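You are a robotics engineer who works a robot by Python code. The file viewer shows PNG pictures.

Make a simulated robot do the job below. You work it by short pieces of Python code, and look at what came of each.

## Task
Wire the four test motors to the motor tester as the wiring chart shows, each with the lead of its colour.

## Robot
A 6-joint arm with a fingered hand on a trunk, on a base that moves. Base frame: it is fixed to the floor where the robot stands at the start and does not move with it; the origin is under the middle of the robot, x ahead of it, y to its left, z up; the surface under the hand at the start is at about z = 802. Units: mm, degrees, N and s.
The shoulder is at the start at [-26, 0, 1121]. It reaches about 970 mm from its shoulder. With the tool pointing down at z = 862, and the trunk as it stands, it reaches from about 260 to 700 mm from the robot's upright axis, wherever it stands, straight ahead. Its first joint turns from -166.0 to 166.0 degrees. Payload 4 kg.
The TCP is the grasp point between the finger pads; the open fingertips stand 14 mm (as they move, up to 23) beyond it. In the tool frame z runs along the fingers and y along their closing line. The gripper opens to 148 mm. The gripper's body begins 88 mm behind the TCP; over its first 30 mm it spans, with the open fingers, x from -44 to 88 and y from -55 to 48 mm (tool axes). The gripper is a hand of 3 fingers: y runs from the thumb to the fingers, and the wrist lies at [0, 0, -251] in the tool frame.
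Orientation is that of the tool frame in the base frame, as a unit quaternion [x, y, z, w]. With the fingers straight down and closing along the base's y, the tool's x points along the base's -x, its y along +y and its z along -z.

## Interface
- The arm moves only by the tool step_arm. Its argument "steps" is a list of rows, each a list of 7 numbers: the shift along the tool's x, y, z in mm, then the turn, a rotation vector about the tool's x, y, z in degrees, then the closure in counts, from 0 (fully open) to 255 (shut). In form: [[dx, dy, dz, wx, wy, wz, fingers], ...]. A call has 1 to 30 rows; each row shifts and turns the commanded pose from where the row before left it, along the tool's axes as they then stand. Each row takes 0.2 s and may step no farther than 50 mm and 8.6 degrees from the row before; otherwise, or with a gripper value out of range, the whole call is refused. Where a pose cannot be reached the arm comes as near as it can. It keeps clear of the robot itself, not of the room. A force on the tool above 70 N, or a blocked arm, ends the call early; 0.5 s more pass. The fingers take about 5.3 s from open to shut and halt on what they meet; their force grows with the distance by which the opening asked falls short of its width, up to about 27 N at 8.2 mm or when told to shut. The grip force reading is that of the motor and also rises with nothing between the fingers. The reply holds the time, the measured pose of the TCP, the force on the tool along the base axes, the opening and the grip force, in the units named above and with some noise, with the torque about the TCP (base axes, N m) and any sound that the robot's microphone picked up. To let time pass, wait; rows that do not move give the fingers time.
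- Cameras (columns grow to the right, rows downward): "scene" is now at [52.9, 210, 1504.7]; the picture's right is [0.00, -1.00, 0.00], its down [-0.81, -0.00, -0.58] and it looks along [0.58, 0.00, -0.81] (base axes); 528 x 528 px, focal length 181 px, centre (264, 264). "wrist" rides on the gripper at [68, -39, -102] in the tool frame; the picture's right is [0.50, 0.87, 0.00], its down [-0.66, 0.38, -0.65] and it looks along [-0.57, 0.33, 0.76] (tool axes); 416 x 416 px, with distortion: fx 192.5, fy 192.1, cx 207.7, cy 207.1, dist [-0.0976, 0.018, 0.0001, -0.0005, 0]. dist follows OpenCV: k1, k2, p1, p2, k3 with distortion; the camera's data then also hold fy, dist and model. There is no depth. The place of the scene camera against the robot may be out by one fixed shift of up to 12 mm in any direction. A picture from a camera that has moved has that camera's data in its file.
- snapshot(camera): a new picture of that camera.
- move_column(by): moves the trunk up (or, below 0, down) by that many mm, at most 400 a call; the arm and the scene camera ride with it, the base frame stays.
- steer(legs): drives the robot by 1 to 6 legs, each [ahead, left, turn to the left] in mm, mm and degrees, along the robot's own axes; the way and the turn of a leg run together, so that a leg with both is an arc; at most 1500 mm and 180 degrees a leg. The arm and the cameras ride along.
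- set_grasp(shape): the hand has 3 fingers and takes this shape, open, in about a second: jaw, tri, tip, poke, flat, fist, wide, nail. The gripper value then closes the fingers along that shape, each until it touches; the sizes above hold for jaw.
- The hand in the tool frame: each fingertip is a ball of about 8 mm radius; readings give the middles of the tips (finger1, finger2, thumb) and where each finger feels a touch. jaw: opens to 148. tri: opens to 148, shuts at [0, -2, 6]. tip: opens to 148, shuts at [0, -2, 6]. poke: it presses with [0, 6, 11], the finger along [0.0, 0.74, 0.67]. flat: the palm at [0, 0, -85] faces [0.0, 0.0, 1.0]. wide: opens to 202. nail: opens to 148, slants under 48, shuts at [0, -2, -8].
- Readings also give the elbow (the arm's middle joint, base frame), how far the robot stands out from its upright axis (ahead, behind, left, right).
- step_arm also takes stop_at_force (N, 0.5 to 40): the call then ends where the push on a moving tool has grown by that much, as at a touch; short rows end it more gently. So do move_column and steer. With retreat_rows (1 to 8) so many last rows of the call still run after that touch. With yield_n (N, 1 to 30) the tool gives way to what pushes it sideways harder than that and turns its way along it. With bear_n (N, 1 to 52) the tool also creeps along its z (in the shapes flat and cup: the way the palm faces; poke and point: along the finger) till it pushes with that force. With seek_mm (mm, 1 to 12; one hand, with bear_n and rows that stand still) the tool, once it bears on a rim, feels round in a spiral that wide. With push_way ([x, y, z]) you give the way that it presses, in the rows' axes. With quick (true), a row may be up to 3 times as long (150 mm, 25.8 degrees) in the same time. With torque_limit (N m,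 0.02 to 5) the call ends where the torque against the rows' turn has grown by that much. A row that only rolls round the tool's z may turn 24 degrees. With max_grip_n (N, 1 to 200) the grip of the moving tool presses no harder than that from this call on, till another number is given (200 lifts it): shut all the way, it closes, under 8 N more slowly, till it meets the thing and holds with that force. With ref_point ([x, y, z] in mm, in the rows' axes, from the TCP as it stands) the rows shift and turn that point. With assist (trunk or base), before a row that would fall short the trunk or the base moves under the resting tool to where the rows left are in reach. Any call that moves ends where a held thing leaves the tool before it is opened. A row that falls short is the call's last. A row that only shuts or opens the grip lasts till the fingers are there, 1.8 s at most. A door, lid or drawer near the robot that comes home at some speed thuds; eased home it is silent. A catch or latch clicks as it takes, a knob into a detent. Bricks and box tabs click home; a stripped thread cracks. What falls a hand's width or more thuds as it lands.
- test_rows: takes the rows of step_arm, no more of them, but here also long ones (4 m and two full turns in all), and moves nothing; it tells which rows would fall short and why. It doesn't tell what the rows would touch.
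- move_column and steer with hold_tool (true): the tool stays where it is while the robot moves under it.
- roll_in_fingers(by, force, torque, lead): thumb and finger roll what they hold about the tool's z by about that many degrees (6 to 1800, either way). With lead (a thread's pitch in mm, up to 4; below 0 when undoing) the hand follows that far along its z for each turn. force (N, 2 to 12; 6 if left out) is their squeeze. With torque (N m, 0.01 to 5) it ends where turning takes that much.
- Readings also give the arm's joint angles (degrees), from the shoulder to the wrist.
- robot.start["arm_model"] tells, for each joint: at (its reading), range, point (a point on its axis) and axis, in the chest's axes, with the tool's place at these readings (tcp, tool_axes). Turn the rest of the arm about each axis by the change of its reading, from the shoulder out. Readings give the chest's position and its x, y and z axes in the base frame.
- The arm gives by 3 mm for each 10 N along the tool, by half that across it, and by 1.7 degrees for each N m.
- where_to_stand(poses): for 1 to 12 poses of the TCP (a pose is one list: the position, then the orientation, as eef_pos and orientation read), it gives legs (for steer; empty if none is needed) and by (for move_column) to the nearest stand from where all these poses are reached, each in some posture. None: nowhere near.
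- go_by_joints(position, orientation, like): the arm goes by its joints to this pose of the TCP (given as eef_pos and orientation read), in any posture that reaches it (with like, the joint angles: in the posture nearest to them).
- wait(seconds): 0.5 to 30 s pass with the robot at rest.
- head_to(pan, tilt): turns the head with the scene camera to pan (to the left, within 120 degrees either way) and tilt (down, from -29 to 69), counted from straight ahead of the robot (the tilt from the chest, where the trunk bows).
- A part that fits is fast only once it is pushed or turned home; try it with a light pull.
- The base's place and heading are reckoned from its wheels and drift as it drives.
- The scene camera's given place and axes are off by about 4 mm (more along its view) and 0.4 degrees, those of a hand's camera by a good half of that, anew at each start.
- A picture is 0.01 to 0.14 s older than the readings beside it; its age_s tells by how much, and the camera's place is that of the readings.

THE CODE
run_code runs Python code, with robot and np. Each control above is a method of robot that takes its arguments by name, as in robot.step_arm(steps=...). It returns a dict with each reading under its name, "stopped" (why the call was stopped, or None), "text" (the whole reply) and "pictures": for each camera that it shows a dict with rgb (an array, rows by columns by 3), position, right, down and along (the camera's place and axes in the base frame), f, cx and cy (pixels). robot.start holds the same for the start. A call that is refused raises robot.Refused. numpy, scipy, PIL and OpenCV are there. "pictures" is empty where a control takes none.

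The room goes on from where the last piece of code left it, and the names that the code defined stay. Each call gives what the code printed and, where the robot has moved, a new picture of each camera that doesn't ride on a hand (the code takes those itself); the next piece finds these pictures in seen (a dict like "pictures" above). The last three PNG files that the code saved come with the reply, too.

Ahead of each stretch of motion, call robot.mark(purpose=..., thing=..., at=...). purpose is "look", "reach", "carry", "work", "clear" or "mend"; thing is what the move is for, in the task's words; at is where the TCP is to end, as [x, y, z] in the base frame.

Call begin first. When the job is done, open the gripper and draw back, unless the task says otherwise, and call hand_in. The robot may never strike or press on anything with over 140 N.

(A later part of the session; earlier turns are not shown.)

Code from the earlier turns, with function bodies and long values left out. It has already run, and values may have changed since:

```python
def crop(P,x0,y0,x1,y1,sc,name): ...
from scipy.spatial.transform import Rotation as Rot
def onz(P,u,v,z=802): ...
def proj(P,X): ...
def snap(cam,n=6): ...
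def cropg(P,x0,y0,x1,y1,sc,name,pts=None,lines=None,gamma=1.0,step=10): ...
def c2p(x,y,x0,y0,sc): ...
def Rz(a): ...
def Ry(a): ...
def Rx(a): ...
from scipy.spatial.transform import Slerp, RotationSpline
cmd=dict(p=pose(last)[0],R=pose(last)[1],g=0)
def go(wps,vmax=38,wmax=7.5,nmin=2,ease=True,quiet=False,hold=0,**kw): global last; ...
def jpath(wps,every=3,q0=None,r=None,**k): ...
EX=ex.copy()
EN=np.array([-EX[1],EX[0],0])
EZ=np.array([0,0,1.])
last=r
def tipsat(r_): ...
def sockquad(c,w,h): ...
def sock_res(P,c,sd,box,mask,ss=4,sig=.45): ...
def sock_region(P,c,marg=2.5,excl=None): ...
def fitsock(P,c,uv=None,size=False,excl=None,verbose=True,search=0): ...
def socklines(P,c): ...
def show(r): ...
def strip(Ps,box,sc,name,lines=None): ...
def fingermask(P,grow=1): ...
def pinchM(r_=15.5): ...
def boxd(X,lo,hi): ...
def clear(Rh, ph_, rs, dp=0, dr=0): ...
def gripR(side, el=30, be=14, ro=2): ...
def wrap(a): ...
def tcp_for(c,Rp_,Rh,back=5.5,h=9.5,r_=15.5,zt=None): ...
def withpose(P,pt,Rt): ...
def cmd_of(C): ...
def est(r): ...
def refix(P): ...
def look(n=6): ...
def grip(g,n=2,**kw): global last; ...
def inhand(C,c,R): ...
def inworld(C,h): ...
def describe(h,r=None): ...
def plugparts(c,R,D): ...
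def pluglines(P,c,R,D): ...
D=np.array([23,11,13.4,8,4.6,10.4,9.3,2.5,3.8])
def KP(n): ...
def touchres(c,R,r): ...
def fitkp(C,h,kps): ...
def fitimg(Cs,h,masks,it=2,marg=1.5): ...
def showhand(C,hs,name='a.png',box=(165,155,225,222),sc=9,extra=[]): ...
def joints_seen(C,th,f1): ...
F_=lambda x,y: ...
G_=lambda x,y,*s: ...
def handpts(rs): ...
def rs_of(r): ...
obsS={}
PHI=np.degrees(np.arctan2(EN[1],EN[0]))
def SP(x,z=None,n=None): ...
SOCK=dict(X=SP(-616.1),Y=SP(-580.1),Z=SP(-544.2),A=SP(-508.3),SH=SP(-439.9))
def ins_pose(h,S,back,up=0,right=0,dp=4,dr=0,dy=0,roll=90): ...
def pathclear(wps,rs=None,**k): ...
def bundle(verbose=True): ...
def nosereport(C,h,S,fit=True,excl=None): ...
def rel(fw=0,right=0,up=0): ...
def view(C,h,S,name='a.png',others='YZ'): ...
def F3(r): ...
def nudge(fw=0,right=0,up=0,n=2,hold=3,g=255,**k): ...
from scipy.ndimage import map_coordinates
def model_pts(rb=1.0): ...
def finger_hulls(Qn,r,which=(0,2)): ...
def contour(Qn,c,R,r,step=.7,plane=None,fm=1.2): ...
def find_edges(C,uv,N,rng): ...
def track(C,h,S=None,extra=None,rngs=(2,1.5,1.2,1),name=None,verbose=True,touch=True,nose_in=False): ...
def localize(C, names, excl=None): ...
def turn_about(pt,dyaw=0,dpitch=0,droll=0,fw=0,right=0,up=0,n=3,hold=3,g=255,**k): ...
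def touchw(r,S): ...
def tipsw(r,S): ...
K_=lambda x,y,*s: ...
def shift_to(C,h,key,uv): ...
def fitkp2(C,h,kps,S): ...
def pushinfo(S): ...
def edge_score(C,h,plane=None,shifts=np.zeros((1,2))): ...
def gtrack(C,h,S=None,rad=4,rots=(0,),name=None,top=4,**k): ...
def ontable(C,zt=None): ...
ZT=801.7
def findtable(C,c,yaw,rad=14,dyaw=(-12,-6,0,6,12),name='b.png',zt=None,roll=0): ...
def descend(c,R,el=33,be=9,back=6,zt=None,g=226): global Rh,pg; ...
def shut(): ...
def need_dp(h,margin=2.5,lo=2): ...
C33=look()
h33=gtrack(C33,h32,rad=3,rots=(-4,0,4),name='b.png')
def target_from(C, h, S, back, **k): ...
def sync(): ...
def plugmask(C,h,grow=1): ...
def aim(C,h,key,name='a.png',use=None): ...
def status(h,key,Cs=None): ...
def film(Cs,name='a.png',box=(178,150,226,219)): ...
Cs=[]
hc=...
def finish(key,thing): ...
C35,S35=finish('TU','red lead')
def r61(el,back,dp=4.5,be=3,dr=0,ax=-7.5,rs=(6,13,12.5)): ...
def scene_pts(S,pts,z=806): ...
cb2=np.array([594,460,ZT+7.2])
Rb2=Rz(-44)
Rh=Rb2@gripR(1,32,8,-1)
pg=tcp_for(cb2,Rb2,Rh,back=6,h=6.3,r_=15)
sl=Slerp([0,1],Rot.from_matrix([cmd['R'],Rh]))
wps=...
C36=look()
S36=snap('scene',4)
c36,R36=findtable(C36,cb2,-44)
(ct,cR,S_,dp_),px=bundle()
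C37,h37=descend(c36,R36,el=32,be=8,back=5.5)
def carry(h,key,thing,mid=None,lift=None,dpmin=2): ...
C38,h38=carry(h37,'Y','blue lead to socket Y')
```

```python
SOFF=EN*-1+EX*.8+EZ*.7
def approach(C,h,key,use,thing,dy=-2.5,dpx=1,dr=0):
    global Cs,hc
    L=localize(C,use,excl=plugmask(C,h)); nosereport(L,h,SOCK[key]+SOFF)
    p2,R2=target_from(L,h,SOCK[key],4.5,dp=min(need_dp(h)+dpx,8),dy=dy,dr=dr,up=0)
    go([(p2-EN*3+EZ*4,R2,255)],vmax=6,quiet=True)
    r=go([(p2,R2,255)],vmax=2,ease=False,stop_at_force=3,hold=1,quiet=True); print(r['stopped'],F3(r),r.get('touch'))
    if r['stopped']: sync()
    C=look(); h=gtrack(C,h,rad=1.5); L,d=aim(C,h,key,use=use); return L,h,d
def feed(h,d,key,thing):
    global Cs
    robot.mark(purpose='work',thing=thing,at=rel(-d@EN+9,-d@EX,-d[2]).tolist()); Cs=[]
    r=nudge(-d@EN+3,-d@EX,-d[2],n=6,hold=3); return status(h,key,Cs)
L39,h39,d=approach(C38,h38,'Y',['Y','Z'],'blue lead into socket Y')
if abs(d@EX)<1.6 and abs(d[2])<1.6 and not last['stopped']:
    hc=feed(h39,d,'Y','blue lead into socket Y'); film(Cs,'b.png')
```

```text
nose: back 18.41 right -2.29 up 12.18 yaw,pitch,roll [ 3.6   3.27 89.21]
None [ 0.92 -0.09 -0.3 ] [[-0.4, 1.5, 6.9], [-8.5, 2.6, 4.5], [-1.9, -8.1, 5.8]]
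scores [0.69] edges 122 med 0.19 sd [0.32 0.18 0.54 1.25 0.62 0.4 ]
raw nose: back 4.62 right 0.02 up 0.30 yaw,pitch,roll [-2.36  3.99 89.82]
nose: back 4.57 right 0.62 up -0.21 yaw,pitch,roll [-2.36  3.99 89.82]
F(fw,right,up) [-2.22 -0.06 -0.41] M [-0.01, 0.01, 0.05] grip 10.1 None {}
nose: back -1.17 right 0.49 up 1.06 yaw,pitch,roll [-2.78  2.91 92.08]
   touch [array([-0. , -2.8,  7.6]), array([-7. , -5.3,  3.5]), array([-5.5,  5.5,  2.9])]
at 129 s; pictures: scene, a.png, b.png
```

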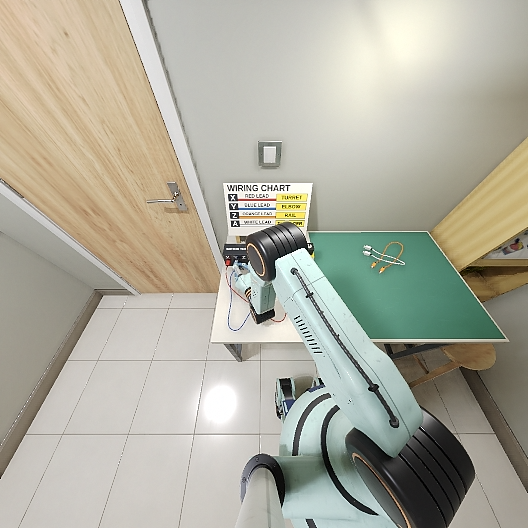

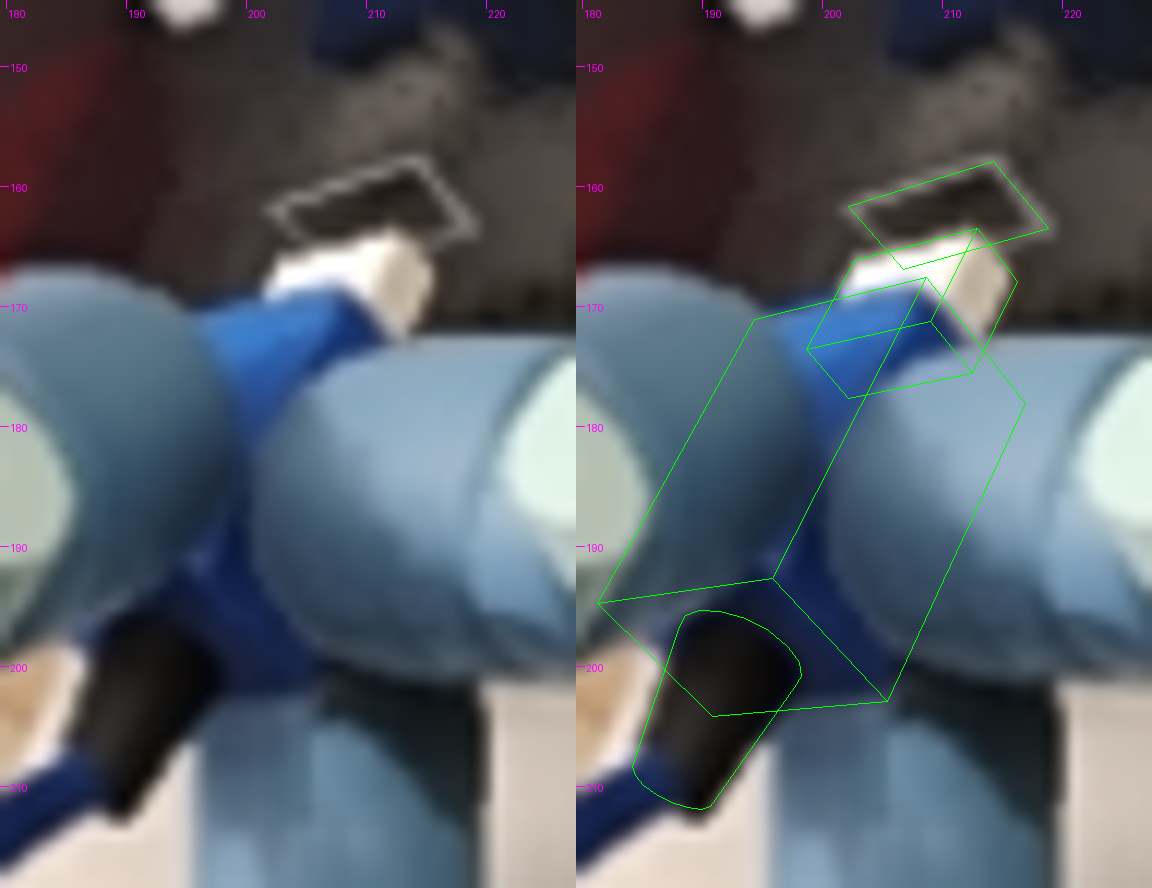

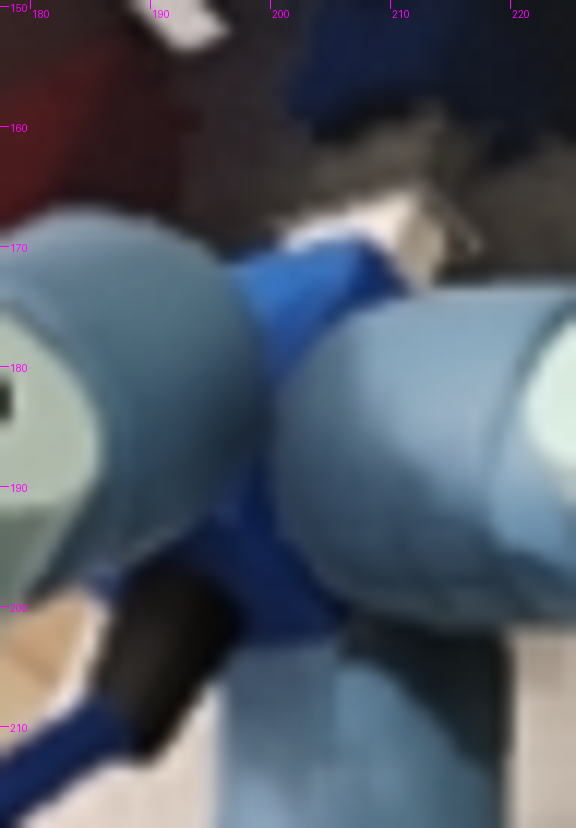

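```python
def press(h,key,first=True,steps=(5,4,3,2,2,2,2),dyaw=0):
    global Cs
    Cs=[]; snapped=False
    if first: r=nudge(3,0,0,n=3,hold=2,max_grip_n=200); h=status(h,key,Cs)
    for i,s in enumerate(steps):
        if snapped: s=2
        r=turn_about(SOCK[key]-EN*22+EX*4,dyaw=dyaw/2 if i<2 else 0,fw=s,right=-.3 if i<2 else .1,n=max(2,int(s*.8)),hold=2); h=status(h,key,Cs); pushinfo(SOCK[key])
        snapped|=r.get('heard')=='snap'; f=F3(r)
        tt=[h[1].T@(np.array(t)-h[0]) for t in (r.get('touch') or [None]*3)[1:] if t is not None and t[2]>-8]
        if snapped and f[0]<-18 or f[0]<-23 or r['stopped']: break
        if len(tt)<1 or np.mean(tt,0)[0]>-1 or np.mean(tt,0)[2]>6: print('slipping'); break
    film(Cs[-4:]); print('snapped',snapped); return h,snapped
hc,ok=press(hc,'Y')
```

```text
F(fw,right,up) [-5.72  4.23 -0.13] M [0.02, 0.03, -0.04] grip 27.0 None {}
nose: back -3.06 right 1.08 up 2.90 yaw,pitch,roll [-3.12 -3.75 90.47]
   touch [array([ 1.1, -4.4,  7.3]), array([-6.9, -6.1,  4.2]), array([-3.8,  5.7,  3.9])]
F(fw,right,up) [-13.26   7.99   0.14] M [-0.01, -0.01, 0.02] grip 26.8 None [[-0.9, 3.0, 8.5], [-7.5, 5.2, 4.0], [-1.7, -5.1, 3.6]] {}
nose: back -3.91 right 1.17 up 3.80 yaw,pitch,roll [-3.36 -6.17 93.87]
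   touch [array([ 0.1, -2.9,  7.5]), array([-7.1, -6.4,  5.7]), array([-4.5,  5.1,  5.4])]
   tcp [-23.8  11.3   3.1] [array([-16.4,   8.2,  -1. ]), array([-23.1,   5.7,  -5.1]), array([-21.8,   6.3,   6.6])]
F(fw,right,up) [-15.32   6.94   1.47] M [-0.01, 0.0, 0.01] grip 26.8 None [[-1.3, 3.8, 7.3], [-6.9, 5.1, 3.8], [-1.4, -5.6, 4.3]] {}
nose: back -5.75 right 0.54 up 0.66 yaw,pitch,roll [ 1.43 -0.58 92.07]
   touch [array([-0.6, -3.1,  7.9]), array([-6.1, -6.1,  5.5]), array([-4. ,  5.7,  4.8])]
   tcp [-21.4  12.3   2.6] [array([-15.1,   9.6,  -2.2]), array([-20.6,   7.2,  -5.2]), array([-18.6,   6.9,   6.6])]
F(fw,right,up) [-16.41   6.1   -0.01] M [-0.06, 0.01, -0.02] grip 27.0 None [[-1.3, 3.8, 8.7], [-6.8, 4.9, 4.3], [-2.2, -5.9, 4.1]] {'heard': 'snap'}
nose: back -9.39 right 1.34 up 0.78 yaw,pitch,roll [-1.12 -0.78 89.05]
   touch [array([ 0.8, -3.4,  6.8]), array([-5.5, -6.1,  4.9]), array([-4.4,  5.6,  4.3])]
   tcp [-17.9  11.9   2.9] [array([-10.4,   8.6,  -2.1]), array([-16.6,   6.6,  -4.8]), array([-15.7,   5.9,   6.8])]
F(fw,right,up) [-19.63   6.11   0.05] M [-0.04, -0.04, -0.01] grip 27.5 None [[-1.5, 4.6, 8.5], [-7.3, 5.0, 3.7], [-1.5, -5.4, 3.7]] {}
nose: back -7.58 right 0.27 up 1.62 yaw,pitch,roll [-0.24 -2.67 93.8 ]
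   touch [array([ 1.2, -4.1,  7.8]), array([-5.7, -6.1,  5.5]), array([-3.4,  5.5,  5. ])]
   tcp [-18.8  11.4   2.6] [array([-11.5,   8.5,  -3.2]), array([-18.3,   6.1,  -5.3]), array([-16.6,   6.4,   6.4])]
snapped True
at 135 s; pictures: scene, a.png
```

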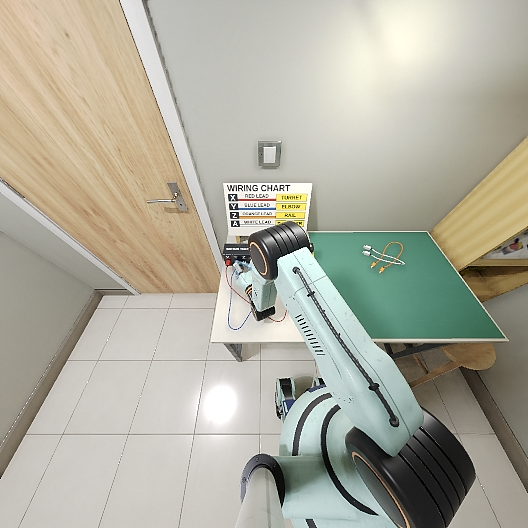

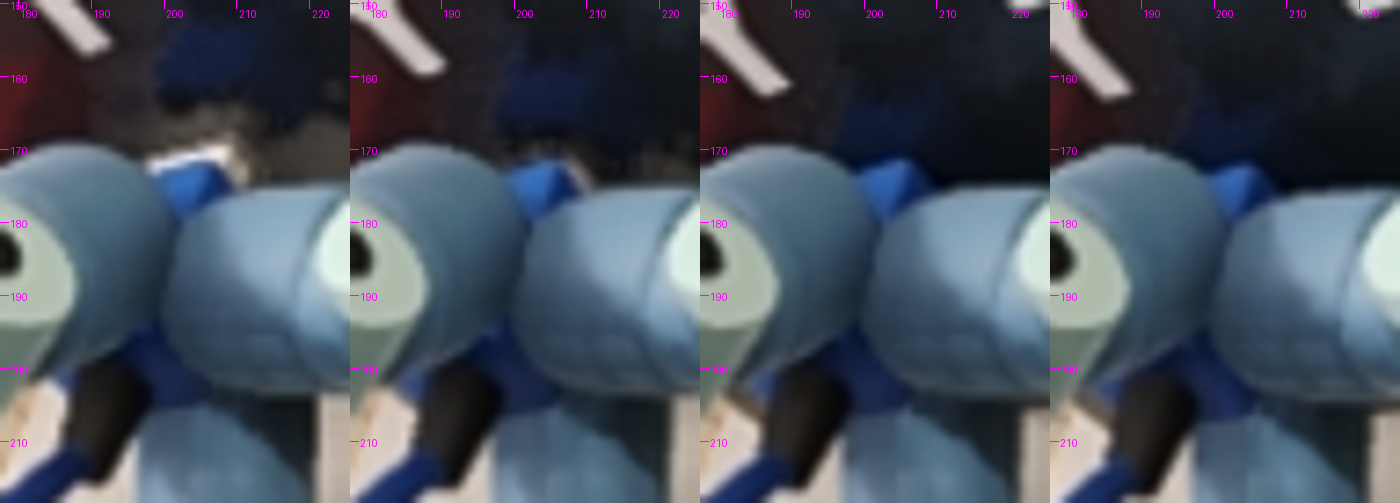

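```python
def finish(key,thing):
    p,_=est(last); dd=p-cmd['p']; n0=p@EN
    r=nudge(dd@EN-4,dd@EX+.3,dd[2],n=4,hold=3); pushinfo(SOCK[key])
    for i in range(3):
        if F3(last)[0]>2.5: break
        r=nudge(-np.clip((4.5-F3(last)[0])*.5,1,3),0,0,n=1,hold=3); pushinfo(SOCK[key])
    if F3(last)[0]<2 or n0-est(last)[0]@EN>4: print('CHECK: pull'); return None
    robot.mark(purpose='clear',thing=thing,at=rel(-20,25,25).tolist())
    go([(rel(1.2),cmd['R'],215)],nmin=1,hold=1,quiet=True)
    tipw=cmd['p']+cmd['R']@pinchM(15); dR=Rz(PHI+20)@Ry(8)@Rz(-PHI-20)
    r=go([(tipw+dR@(cmd['p']-tipw)-EN*5,dR@cmd['R'],215)],wmax=2,ease=False,quiet=True); print(F3(r),r.get('touch'),tipsw(r,SOCK[key])); sync()
    C=look(4); S=SOCK[key]+SOFF
    hx=gtrack(C,inhand(C,S-EN*11.5,Rz(PHI)@Rx(90)),S,rots=(-4,0,4),name='b.png',touch=False,nose_in=True); nosereport(C,hx,S)
    cropg(C,0,0,416,416,2.5,'a.png',step=20); return C
C40=finish('Y','blue lead')
```

```text
F(fw,right,up) [ 6.   -1.42 -0.39] M [0.0, -0.05, -0.09] grip 26.9 None {}
   tcp [-19.7  12.1   3.1] [array([-13.1,   9.8,  -1.9]), array([-18.4,   6.9,  -3.6]), array([-16.4,   5.8,   7. ])]
[-0.51 -0.77  0.6 ] None [array([-14. ,  27.9,  -0.3]), array([-30.3,   2.3, -13. ]), array([-21.1,   1.4,  21.1])]
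scores [0.48 0.48 0.48 0.48] edges 157 med 0.31 sd [0.24 0.15 0.42 1.93 1.05 1.07]
nose: back -8.73 right -0.04 up 0.57 yaw,pitch,roll [ 1.07 -0.95 91.91]
at 139 s; pictures: scene, b.png, a.png
```

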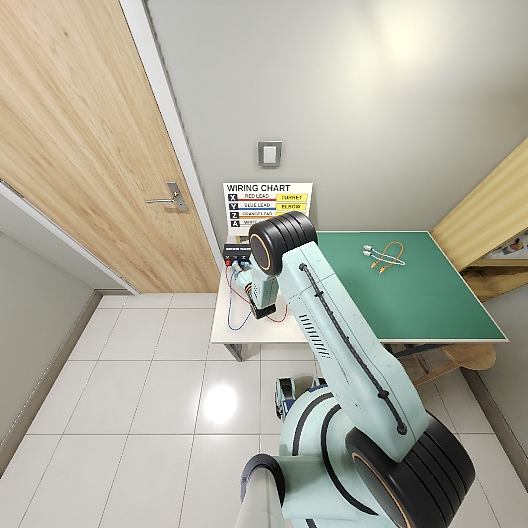

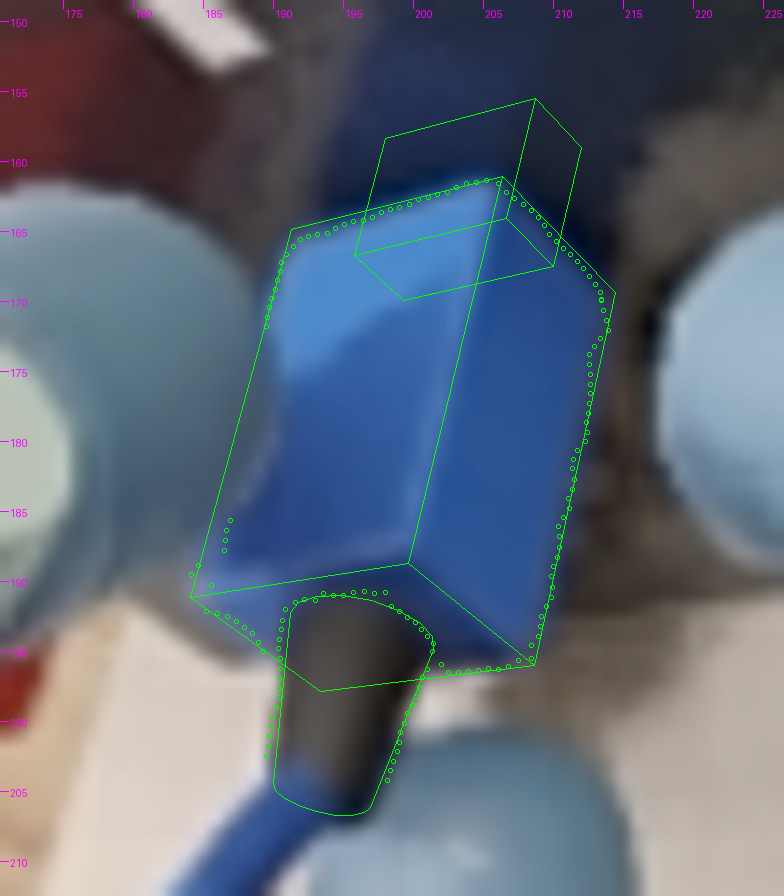

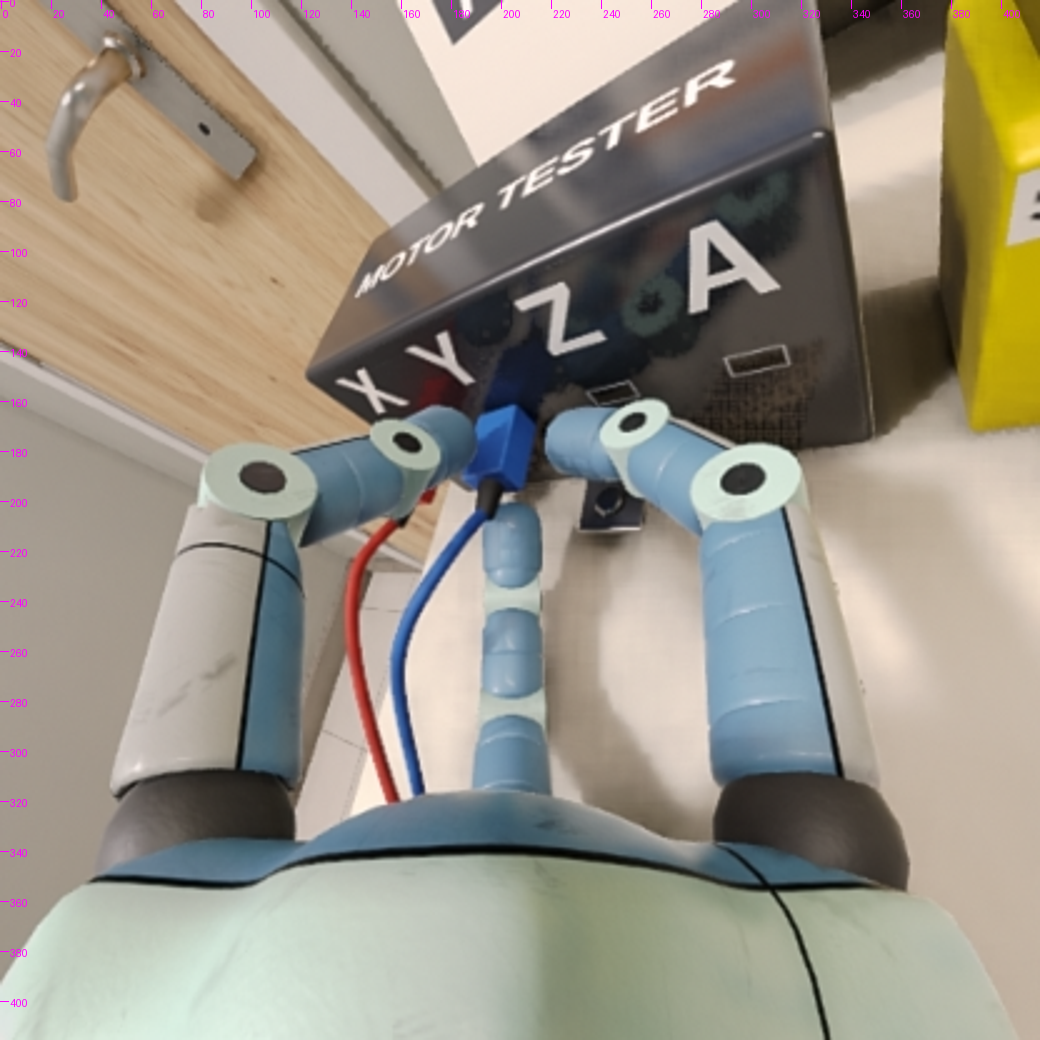

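```python
cb1=np.array([571,423,ZT+7.2]); Rb1=Rz(-46)
Rh=Rb1@gripR(1,29,8,-1); pg=tcp_for(cb1,Rb1,Rh,back=5.5,h=6.3,r_=15)
sl=Slerp([0,1],Rot.from_matrix([cmd['R'],Rh]))
wps=[(rel(-12,20,1),sl(.01).as_matrix(),215),(rel(-26,45,25),sl(.12).as_matrix(),215),(rel(-40,100,58),sl(.5).as_matrix(),215),(pg-Rb1[:,0]*24+[0,0,24],Rh,215)]
pathclear(wps,vmax=22)
robot.mark(purpose='reach',thing='blue lead',at=pg.tolist())
r=go(wps,vmax=22,hold=1); sync()
C41=look(); S41=snap('scene',4)
cropg(C41,0,0,416,416,2.5,'a.png',step=20,lines=pluglines(C41,cb1,Rb1,D)); crop(S41,205,235,335,345,8,'c.png')
cropg(C41,140,100,260,220,8,'b.png')
```

```text
table [ 9. 10. 13. 33. 46. 57. 66. 73. 74. 71. 65. 54. 41. 27. 19.]
boxes [ 5. 10. 20. 30. 36. 41. 45. 48. 50. 56. 59. 64. 72. 72. 69.]
{'stopped': None, 'time_s': 141.7, 'eef_pos': [548.3, 449.1, 841.3], 'force': [0.2, -0.4, -0.2], 'moment': [-0.03, -0.01, 0.03], 'finger_gap': 23.1, 'finger_force': 0.2, 'fingertips': [[16.9, 10.3, 6.2], [-16.4, 10.5, 5.8], [0.4, -20.6, 5.8]]}
err [-0.61  2.97 -0.65] [-0.23  0.53  0.15]
at 142 s; pictures: scene, a.png, c.png, b.png
```

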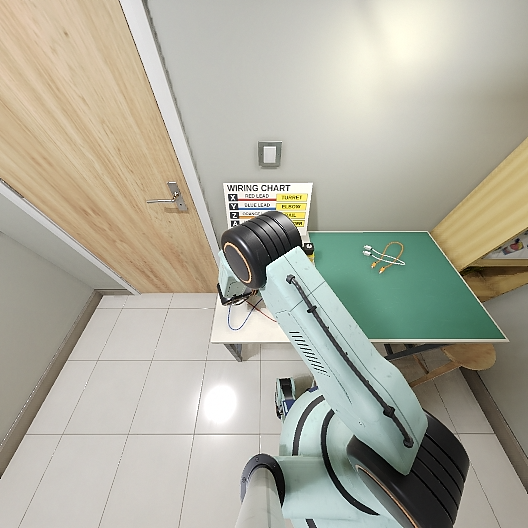

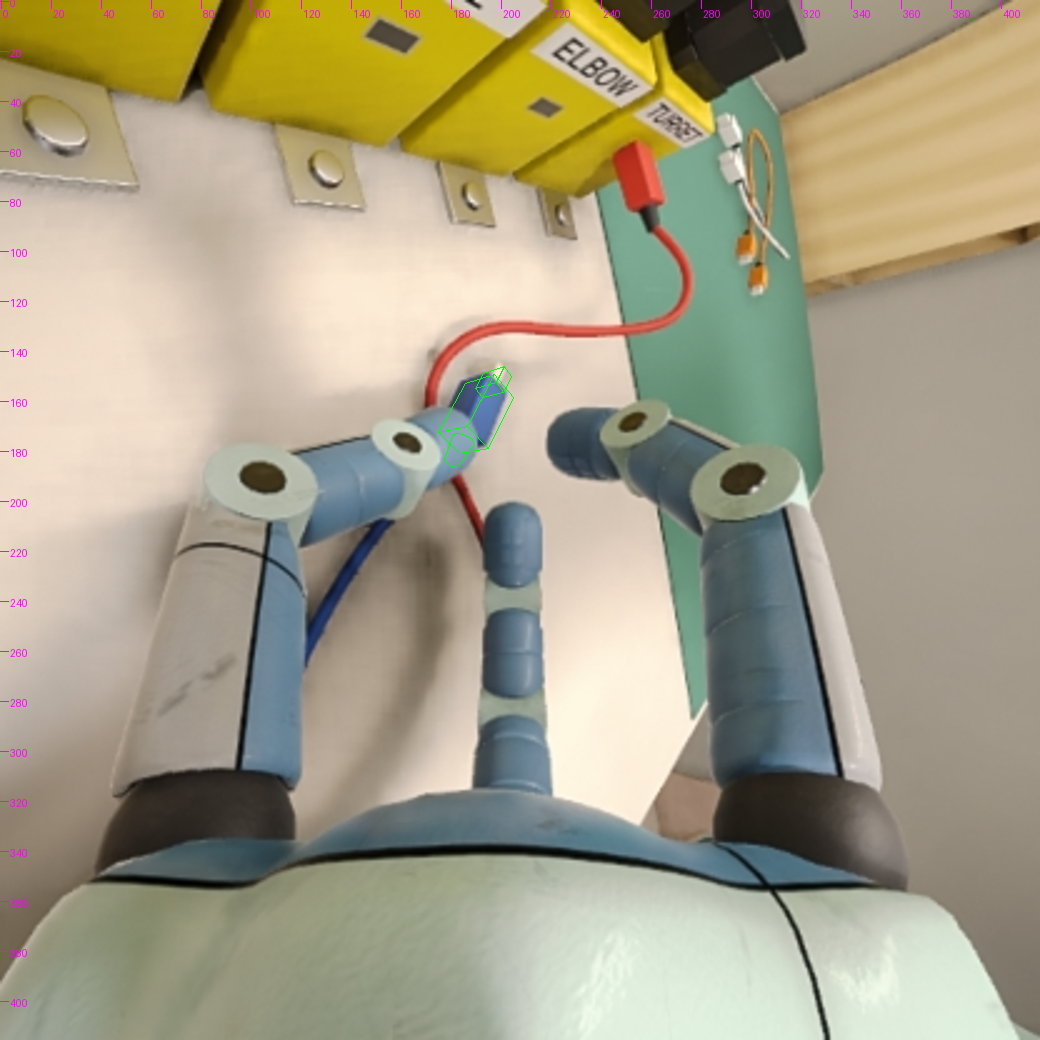

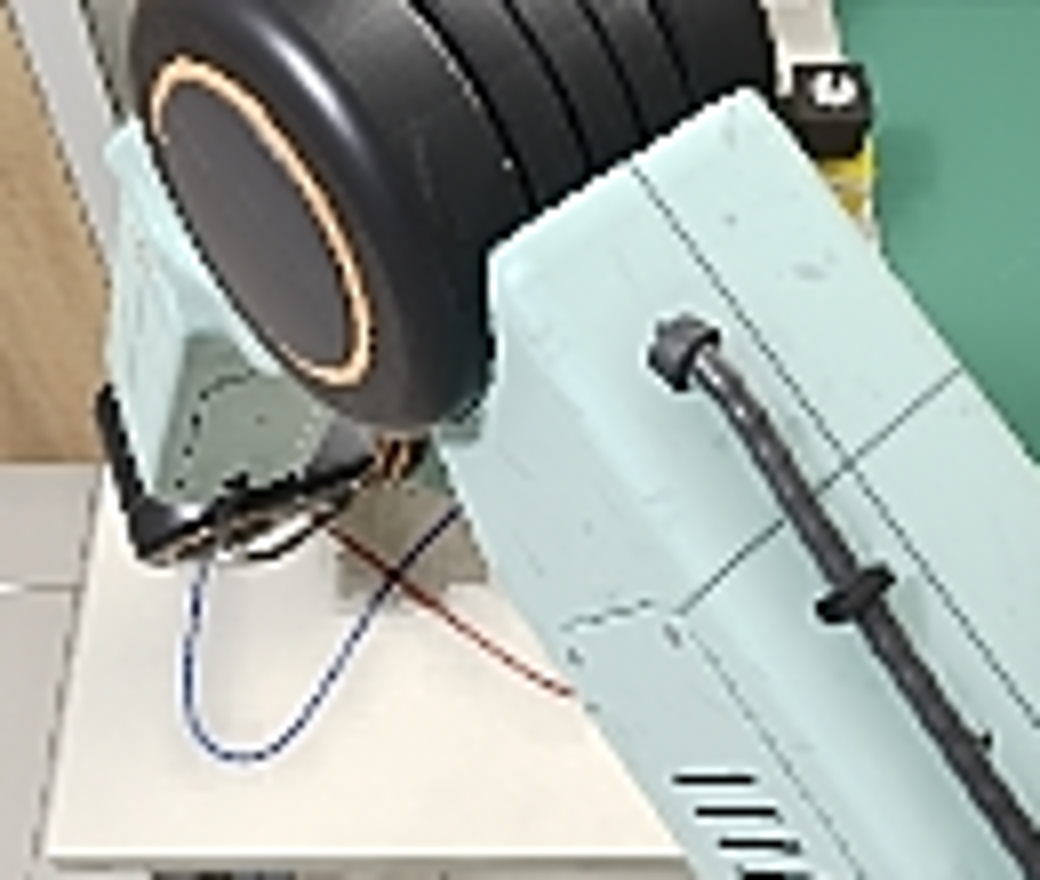

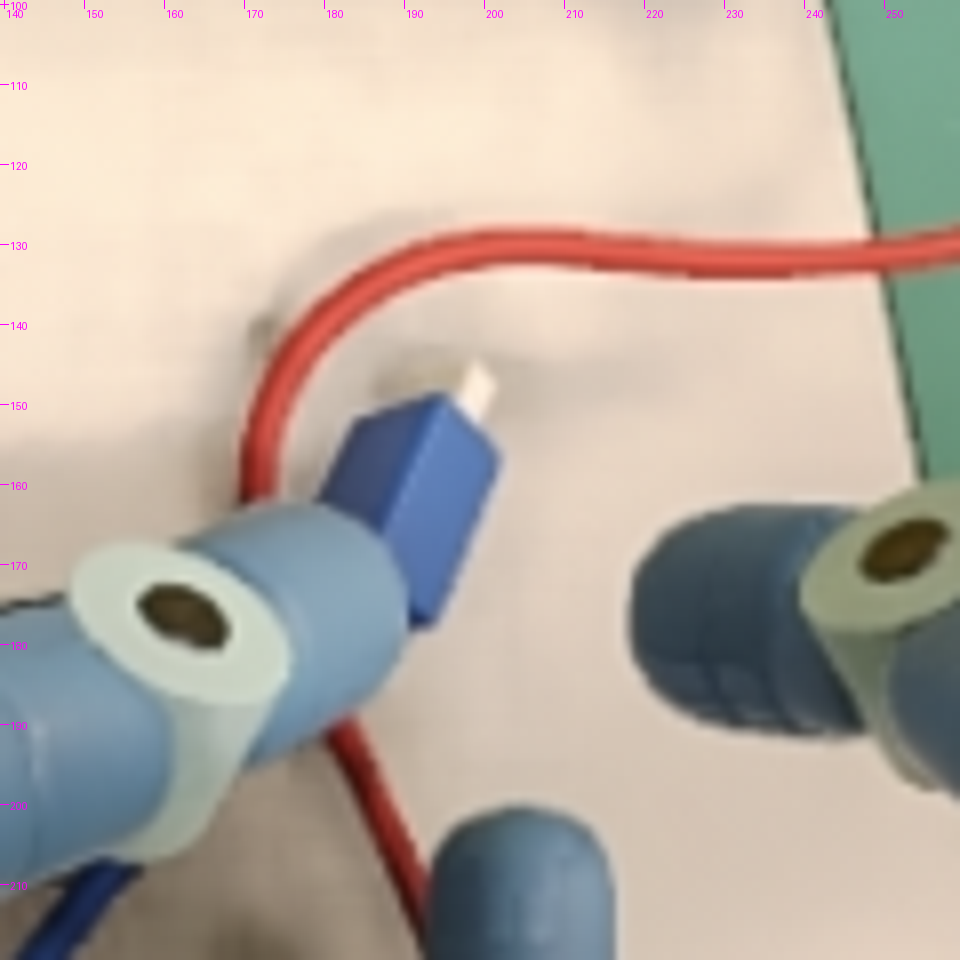

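```python
c41,R41=findtable(C41,cb1,-46,rad=6)
Hh=lambda x,y:c2p(x,y,140,100,8)
def redcurve(C,box):
    a=C['rgbf']; m=(a[...,0]>1.5*a[...,1]+10)&(a[...,0]>1.5*a[...,2]+10); mm=np.zeros_like(m); mm[box[1]:box[3],box[0]:box[2]]=True
    from scipy.ndimage import distance_transform_edt as edt
    m&=mm; return edt(~m)-edt(m)
C36n,C33n=refix(C36),refix(C35)
d36=redcurve(C36n,(150,100,320,330)); d33=redcurve(C33n,(100,190,200,330))
for xy in ((405,900),(340,725),(260,495),(265,420),(310,330),(400,265),(520,245),(700,258),(900,255)):
    uv=Hh(*xy); zs=np.arange(ZT+2,ZT+50,1.); X=np.array([onz(C41,*uv,z) for z in zs]); p=proj(C36n,X); q=proj(C33n,X)
    e=map_coordinates(d36,[p[:,1],p[:,0]],order=1); e2=map_coordinates(d33,[q[:,1],q[:,0]],order=1)
    print(xy,'flat',(R41.T@(X[0]-c41)).round(1),'| by C36',(R41.T@(X[e.argmin()]-c41)).round(1),e.min().round(1),'| by C35',(R41.T@(X[e2.argmin()]-c41)).round(1),e2.min().round(1))
```

```text
scores [0.7 0.7 0.7 0.7 0.7] plug [571.94 424.56 808.92] yaw -40.6
(405, 900) flat [-33.2 -24.   -5.2] | by C36 [-49.    7.7  31.8] -2.0 | by C35 [-39.2 -12.    8.8] 50.0
(340, 725) flat [-20.8  -7.2  -5.2] | by C36 [-45.6  26.8  41.8] -1.0 | by C35 [-24.   -2.8   0.8] 30.0
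(260, 495) flat [-5.4 12.7 -5.2] | by C36 [-5.4 12.7 -5.2] 4.1 | by C35 [-7.3 14.4 -2.2] 5.8
(265, 420) flat [ 2.  15.8 -5.2] | by C36 [-2.3 19.   0.8] -2.2 | by C35 [-0.9 18.  -1.2] -1.2
(310, 330) flat [14.6 15.5 -5.2] | by C36 [ 5.6 21.4  5.8] -2.2 | by C35 [12.1 17.1 -2.2] -2.8
(400, 265) flat [30.4  8.8 -5.2] | by C36 [17.2 17.1  8.8] -1.0 | by C35 [23.8 13.   1.8] -2.8
(520, 245) flat [47.4 -5.3 -5.2] | by C36 [30.2  6.  10.8] 13.5 | by C35 [32.3  4.6  8.8] -2.7
(700, 258) flat [ 74.1 -34.9  -5.2] | by C36 [27.4 -0.8 30.8] 32.0 | by C35 [ 40.4 -10.3  20.8] -2.6
(900, 255) flat [119.2 -79.8  -5.2] | by C36 [ 59.3 -32.6  30.8] 9.8 | by C35 [ 51.  -26.   35.8] -3.2
at 142 s; pictures: b.png
```

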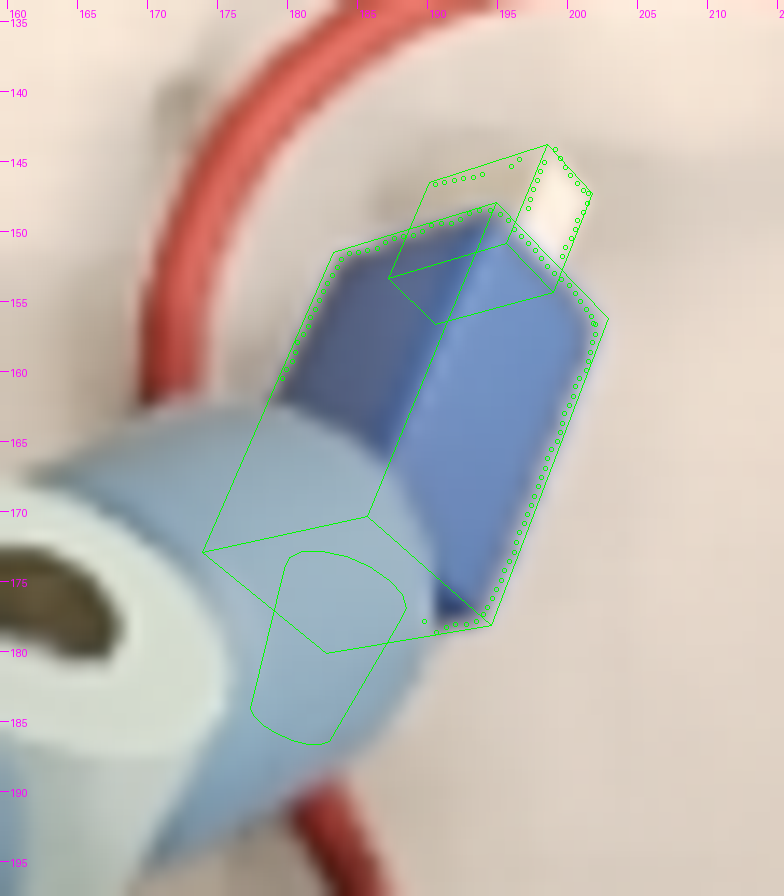

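```python
Rh=R41@gripR(1,29,5,-1); pg=tcp_for(c41,R41,Rh,back=5,h=6.3,r_=15)
go([(pg-R41[:,0]*6+[0,0,17],Rh,215),(pg+[0,0,10],Rh,219)],vmax=7,quiet=True)
r=go([(pg+[0,0,4],Rh,226)],vmax=1.5,ease=False,stop_at_force=3); print(est(r)[0]-pg)
C42=look(3); c42,R42=findtable(C42,c41,-41,rad=4,dyaw=(-8,-4,0,4)); describe(inhand(C42,c42,R42))
cropg(C42,120,120,280,280,6,'a.png')
```

```text
{'stopped': None, 'time_s': 144.4, 'eef_pos': [567.0, 428.8, 823.1], 'force': [-0.6, -0.7, 0.8], 'moment': [-0.02, -0.03, 0.01], 'finger_gap': 16.4, 'finger_force': 0.0, 'fingertips': [[13.7, 7.7, 6.7], [-14.8, 9.4, 5.1], [0.2, -16.2, 5.3]]}
err [ 0.72 -0.67  1.15] [-0.12 -0.29 -0.01]
[-0.05 -1.42  4.48]
scores [0.44 0.44 0.44 0.44 0.22] plug [571.83 424.08 808.98] yaw -41.1
tips in plug frame [array([ 6.55, -1.77, 24.03]), array([ -7.48, -16.05,   3.61]), array([-4.84, 13.5 ,  4.22])]
touch in plug frame []
el 28.7 beta 4.0 pinch line [0.08 1.   0.02]
at 144 s; pictures: scene, b.png, a.png
```

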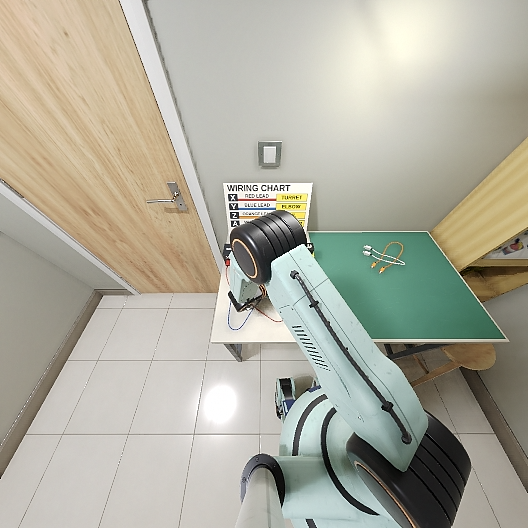

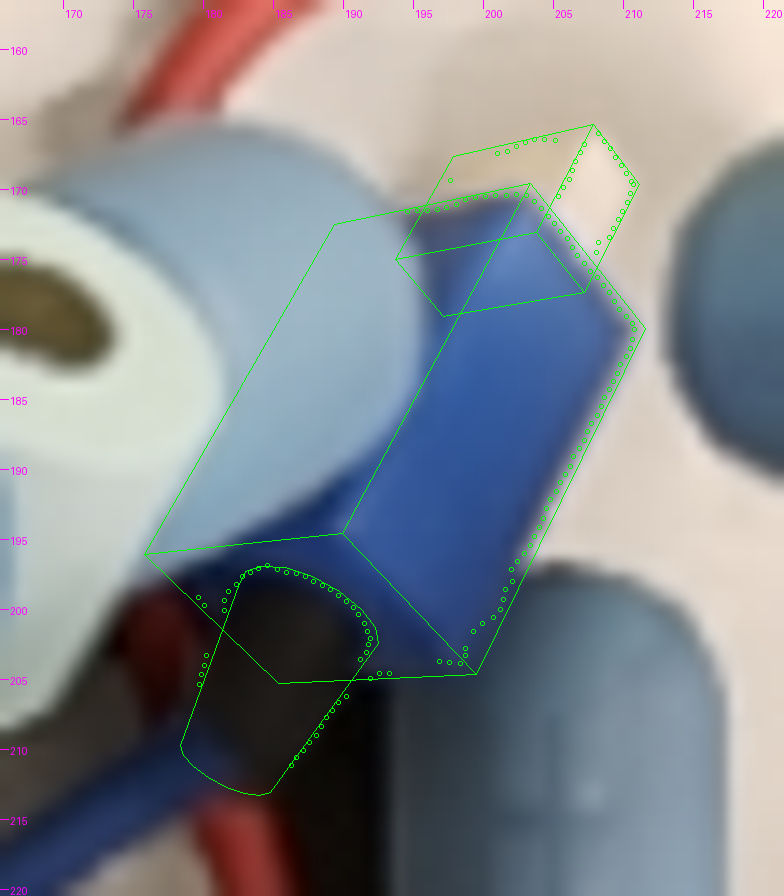

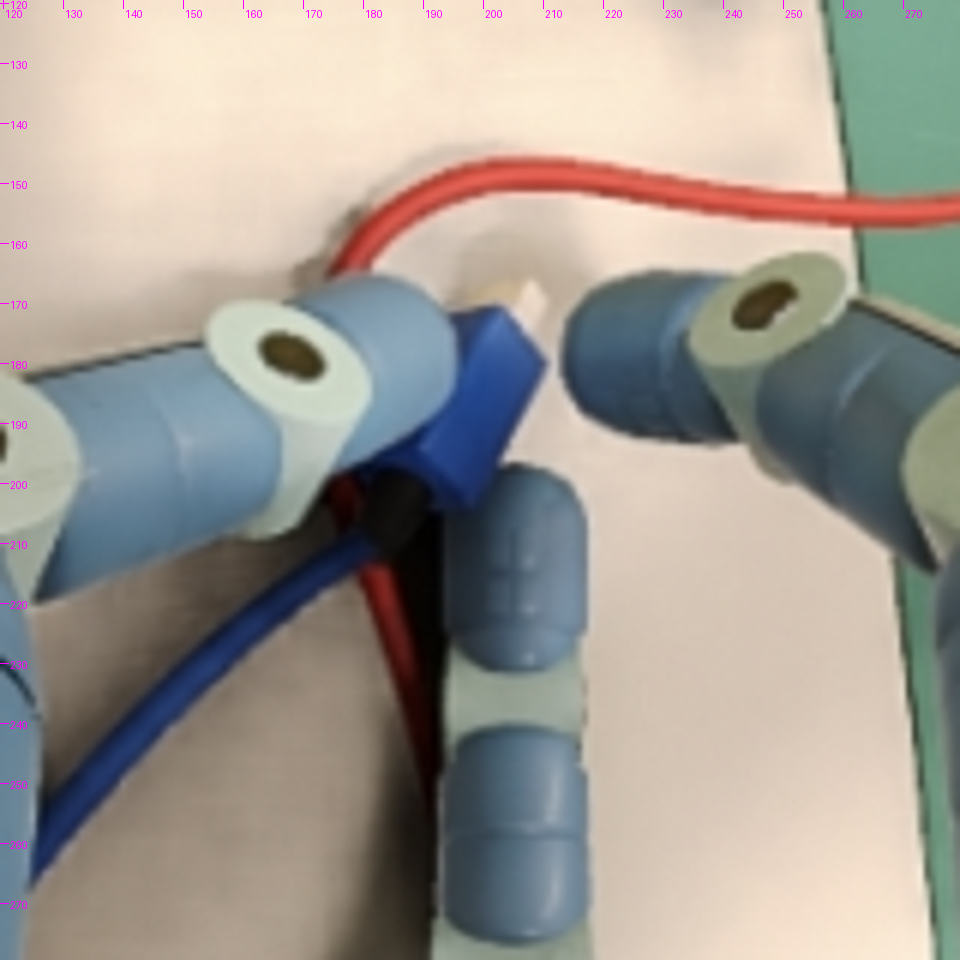

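```python
r=go([(cmd['p']+R41[:,1]*1.0+[0,0,-7],Rh,226)],vmax=.9,ease=False,stop_at_force=3); print(est(r)[0]-pg)
C43=look(3); c43,R43=findtable(C43,c41,-41,rad=4,dyaw=(-8,-4,0,4)); h43=inhand(C43,c43,R43); describe(h43)
cropg(C43,120,120,280,280,6,'a.png')
```

```text
{'stopped': "stopped in row 4: the force on the tool changed by as much as was asked; the commanded pose now lies on the row's line, as far along as the tool got", 'time_s': 145.8, 'eef_pos': [566.9, 430.1, 821.3], 'force': [-0.8, 1.0, 1.7], 'moment': [0.01, -0.03, 0.01], 'finger_gap': 16.4, 'finger_force': 0.1, 'fingertips': [[13.7, 7.7, 6.7], [-14.8, 9.4, 5.1], [0.2, -16.2, 5.3]]}
{'stopped in row 4': "the force on the tool changed by as much as was asked; the commanded pose now lies on the row's line, as far along as the tool got"}
err [-0.03 -0.13  6.35] [-0.12 -0.29 -0.01]
[ 0.12 -0.72  3.11]
scores [0.45 0.45 0.45 0.45 0.2 ] plug [572.24 424.52 808.96] yaw -41.1
tips in plug frame [array([ 6.2 , -1.75, 22.67]), array([ -7.82, -16.01,   2.23]), array([-5.2 , 13.54,  2.88])]
touch in plug frame []
el 28.7 beta 3.9 pinch line [0.08 1.   0.02]
at 146 s; pictures: scene, b.png, a.png
```

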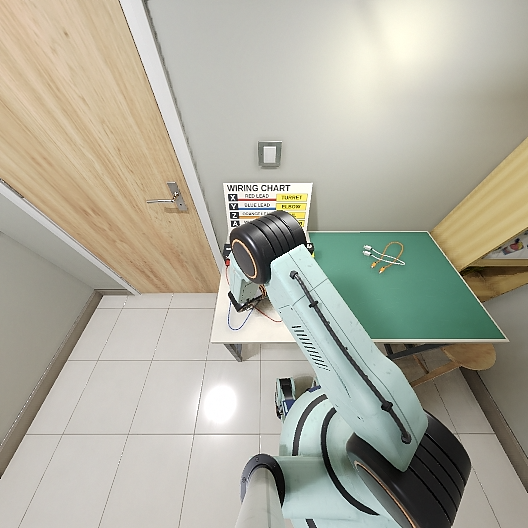

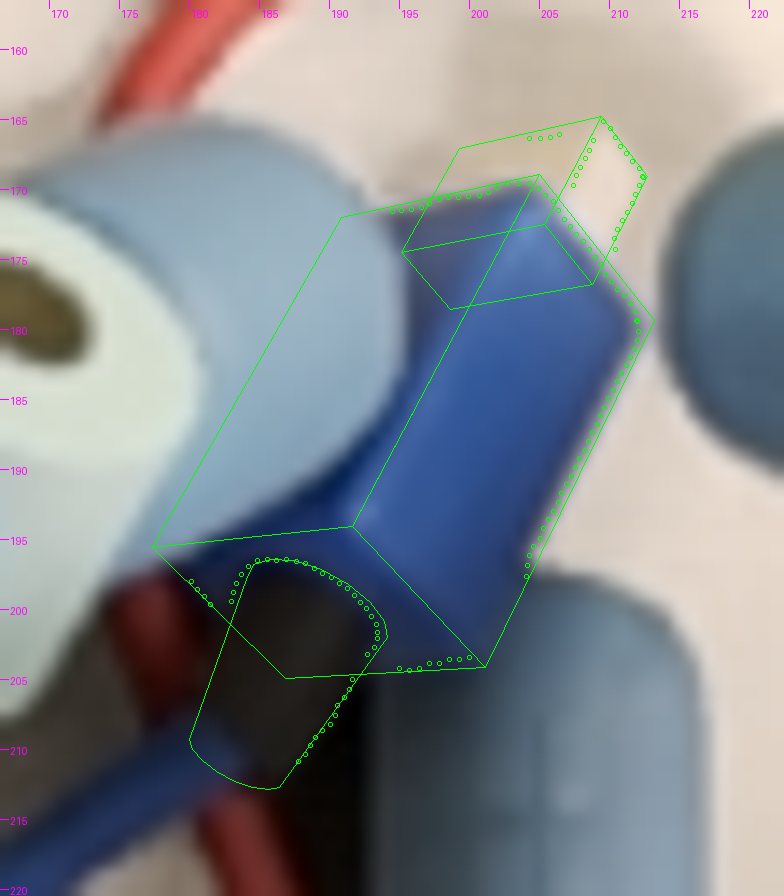

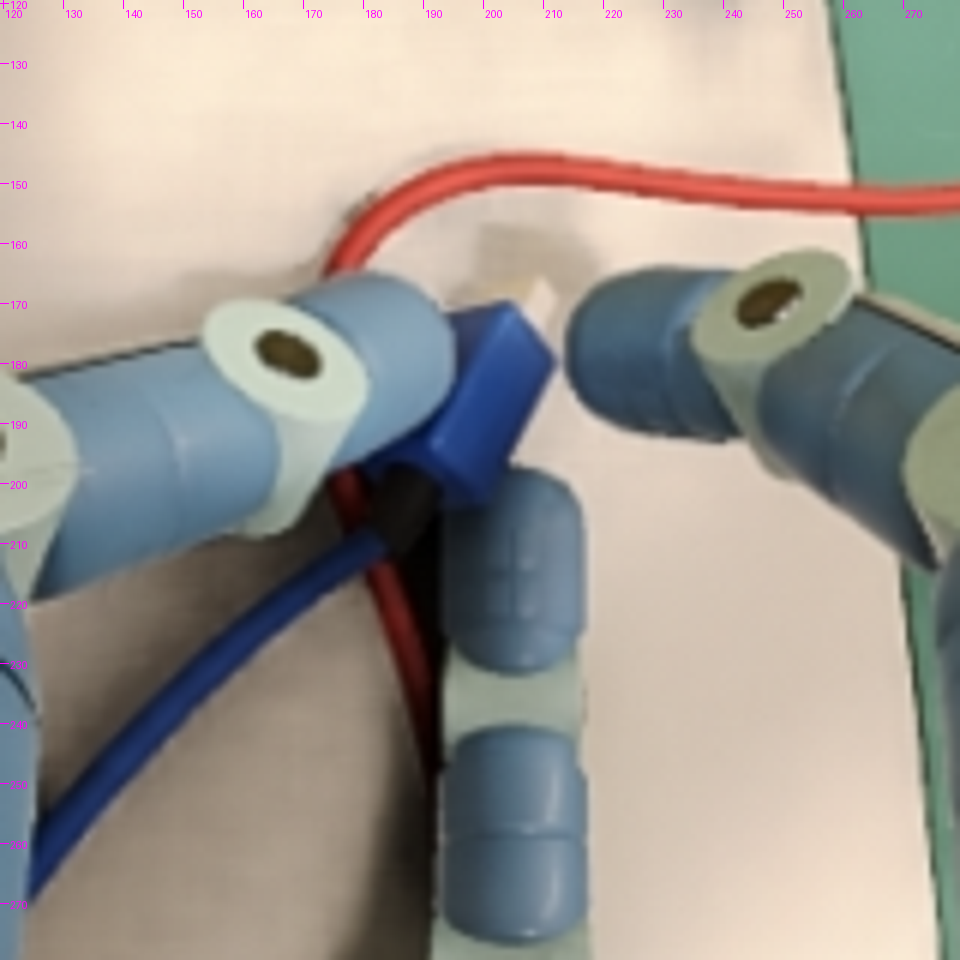

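```python
r=go([(cmd['p']+R41[:,1]*.6+[0,0,-2.8],Rh,226)],nmin=3,ease=False,hold=3); print(est(r)[0]-pg)
C43=look(3); c43,R43=findtable(C43,c41,-41,rad=4,dyaw=(-8,-4,0,4)); h43=inhand(C43,c43,R43); describe(h43)
cropg(C43,120,120,280,280,6,'a.png')
```

```text
{'stopped': None, 'time_s': 147.3, 'eef_pos': [566.1, 429.6, 820.8], 'force': [1.1, -1.6, 7.5], 'moment': [0.05, -0.03, -0.01], 'finger_gap': 16.4, 'finger_force': 0.0, 'fingertips': [[13.7, 7.7, 6.7], [-14.8, 9.4, 5.1], [0.2, -16.2, 5.3]]}
{'mean force': [0.89, -1.44, 7.54]}
err [-1.19 -0.96  2.3 ] [ 0.29  0.1  -0.22]
[-0.12 -0.53  2.48]
scores [0.42 0.42 0.42 0.42 0.26] plug [571.8  424.41 808.99] yaw -41.9
tips in plug frame [array([ 6.27, -1.34, 21.88]), array([ -7.78, -15.73,   1.55]), array([-5.51, 13.84,  2.22])]
touch in plug frame []
el 29.3 beta 3.2 pinch line [0.07 1.   0.02]
at 147 s; pictures: scene, b.png, a.png
```

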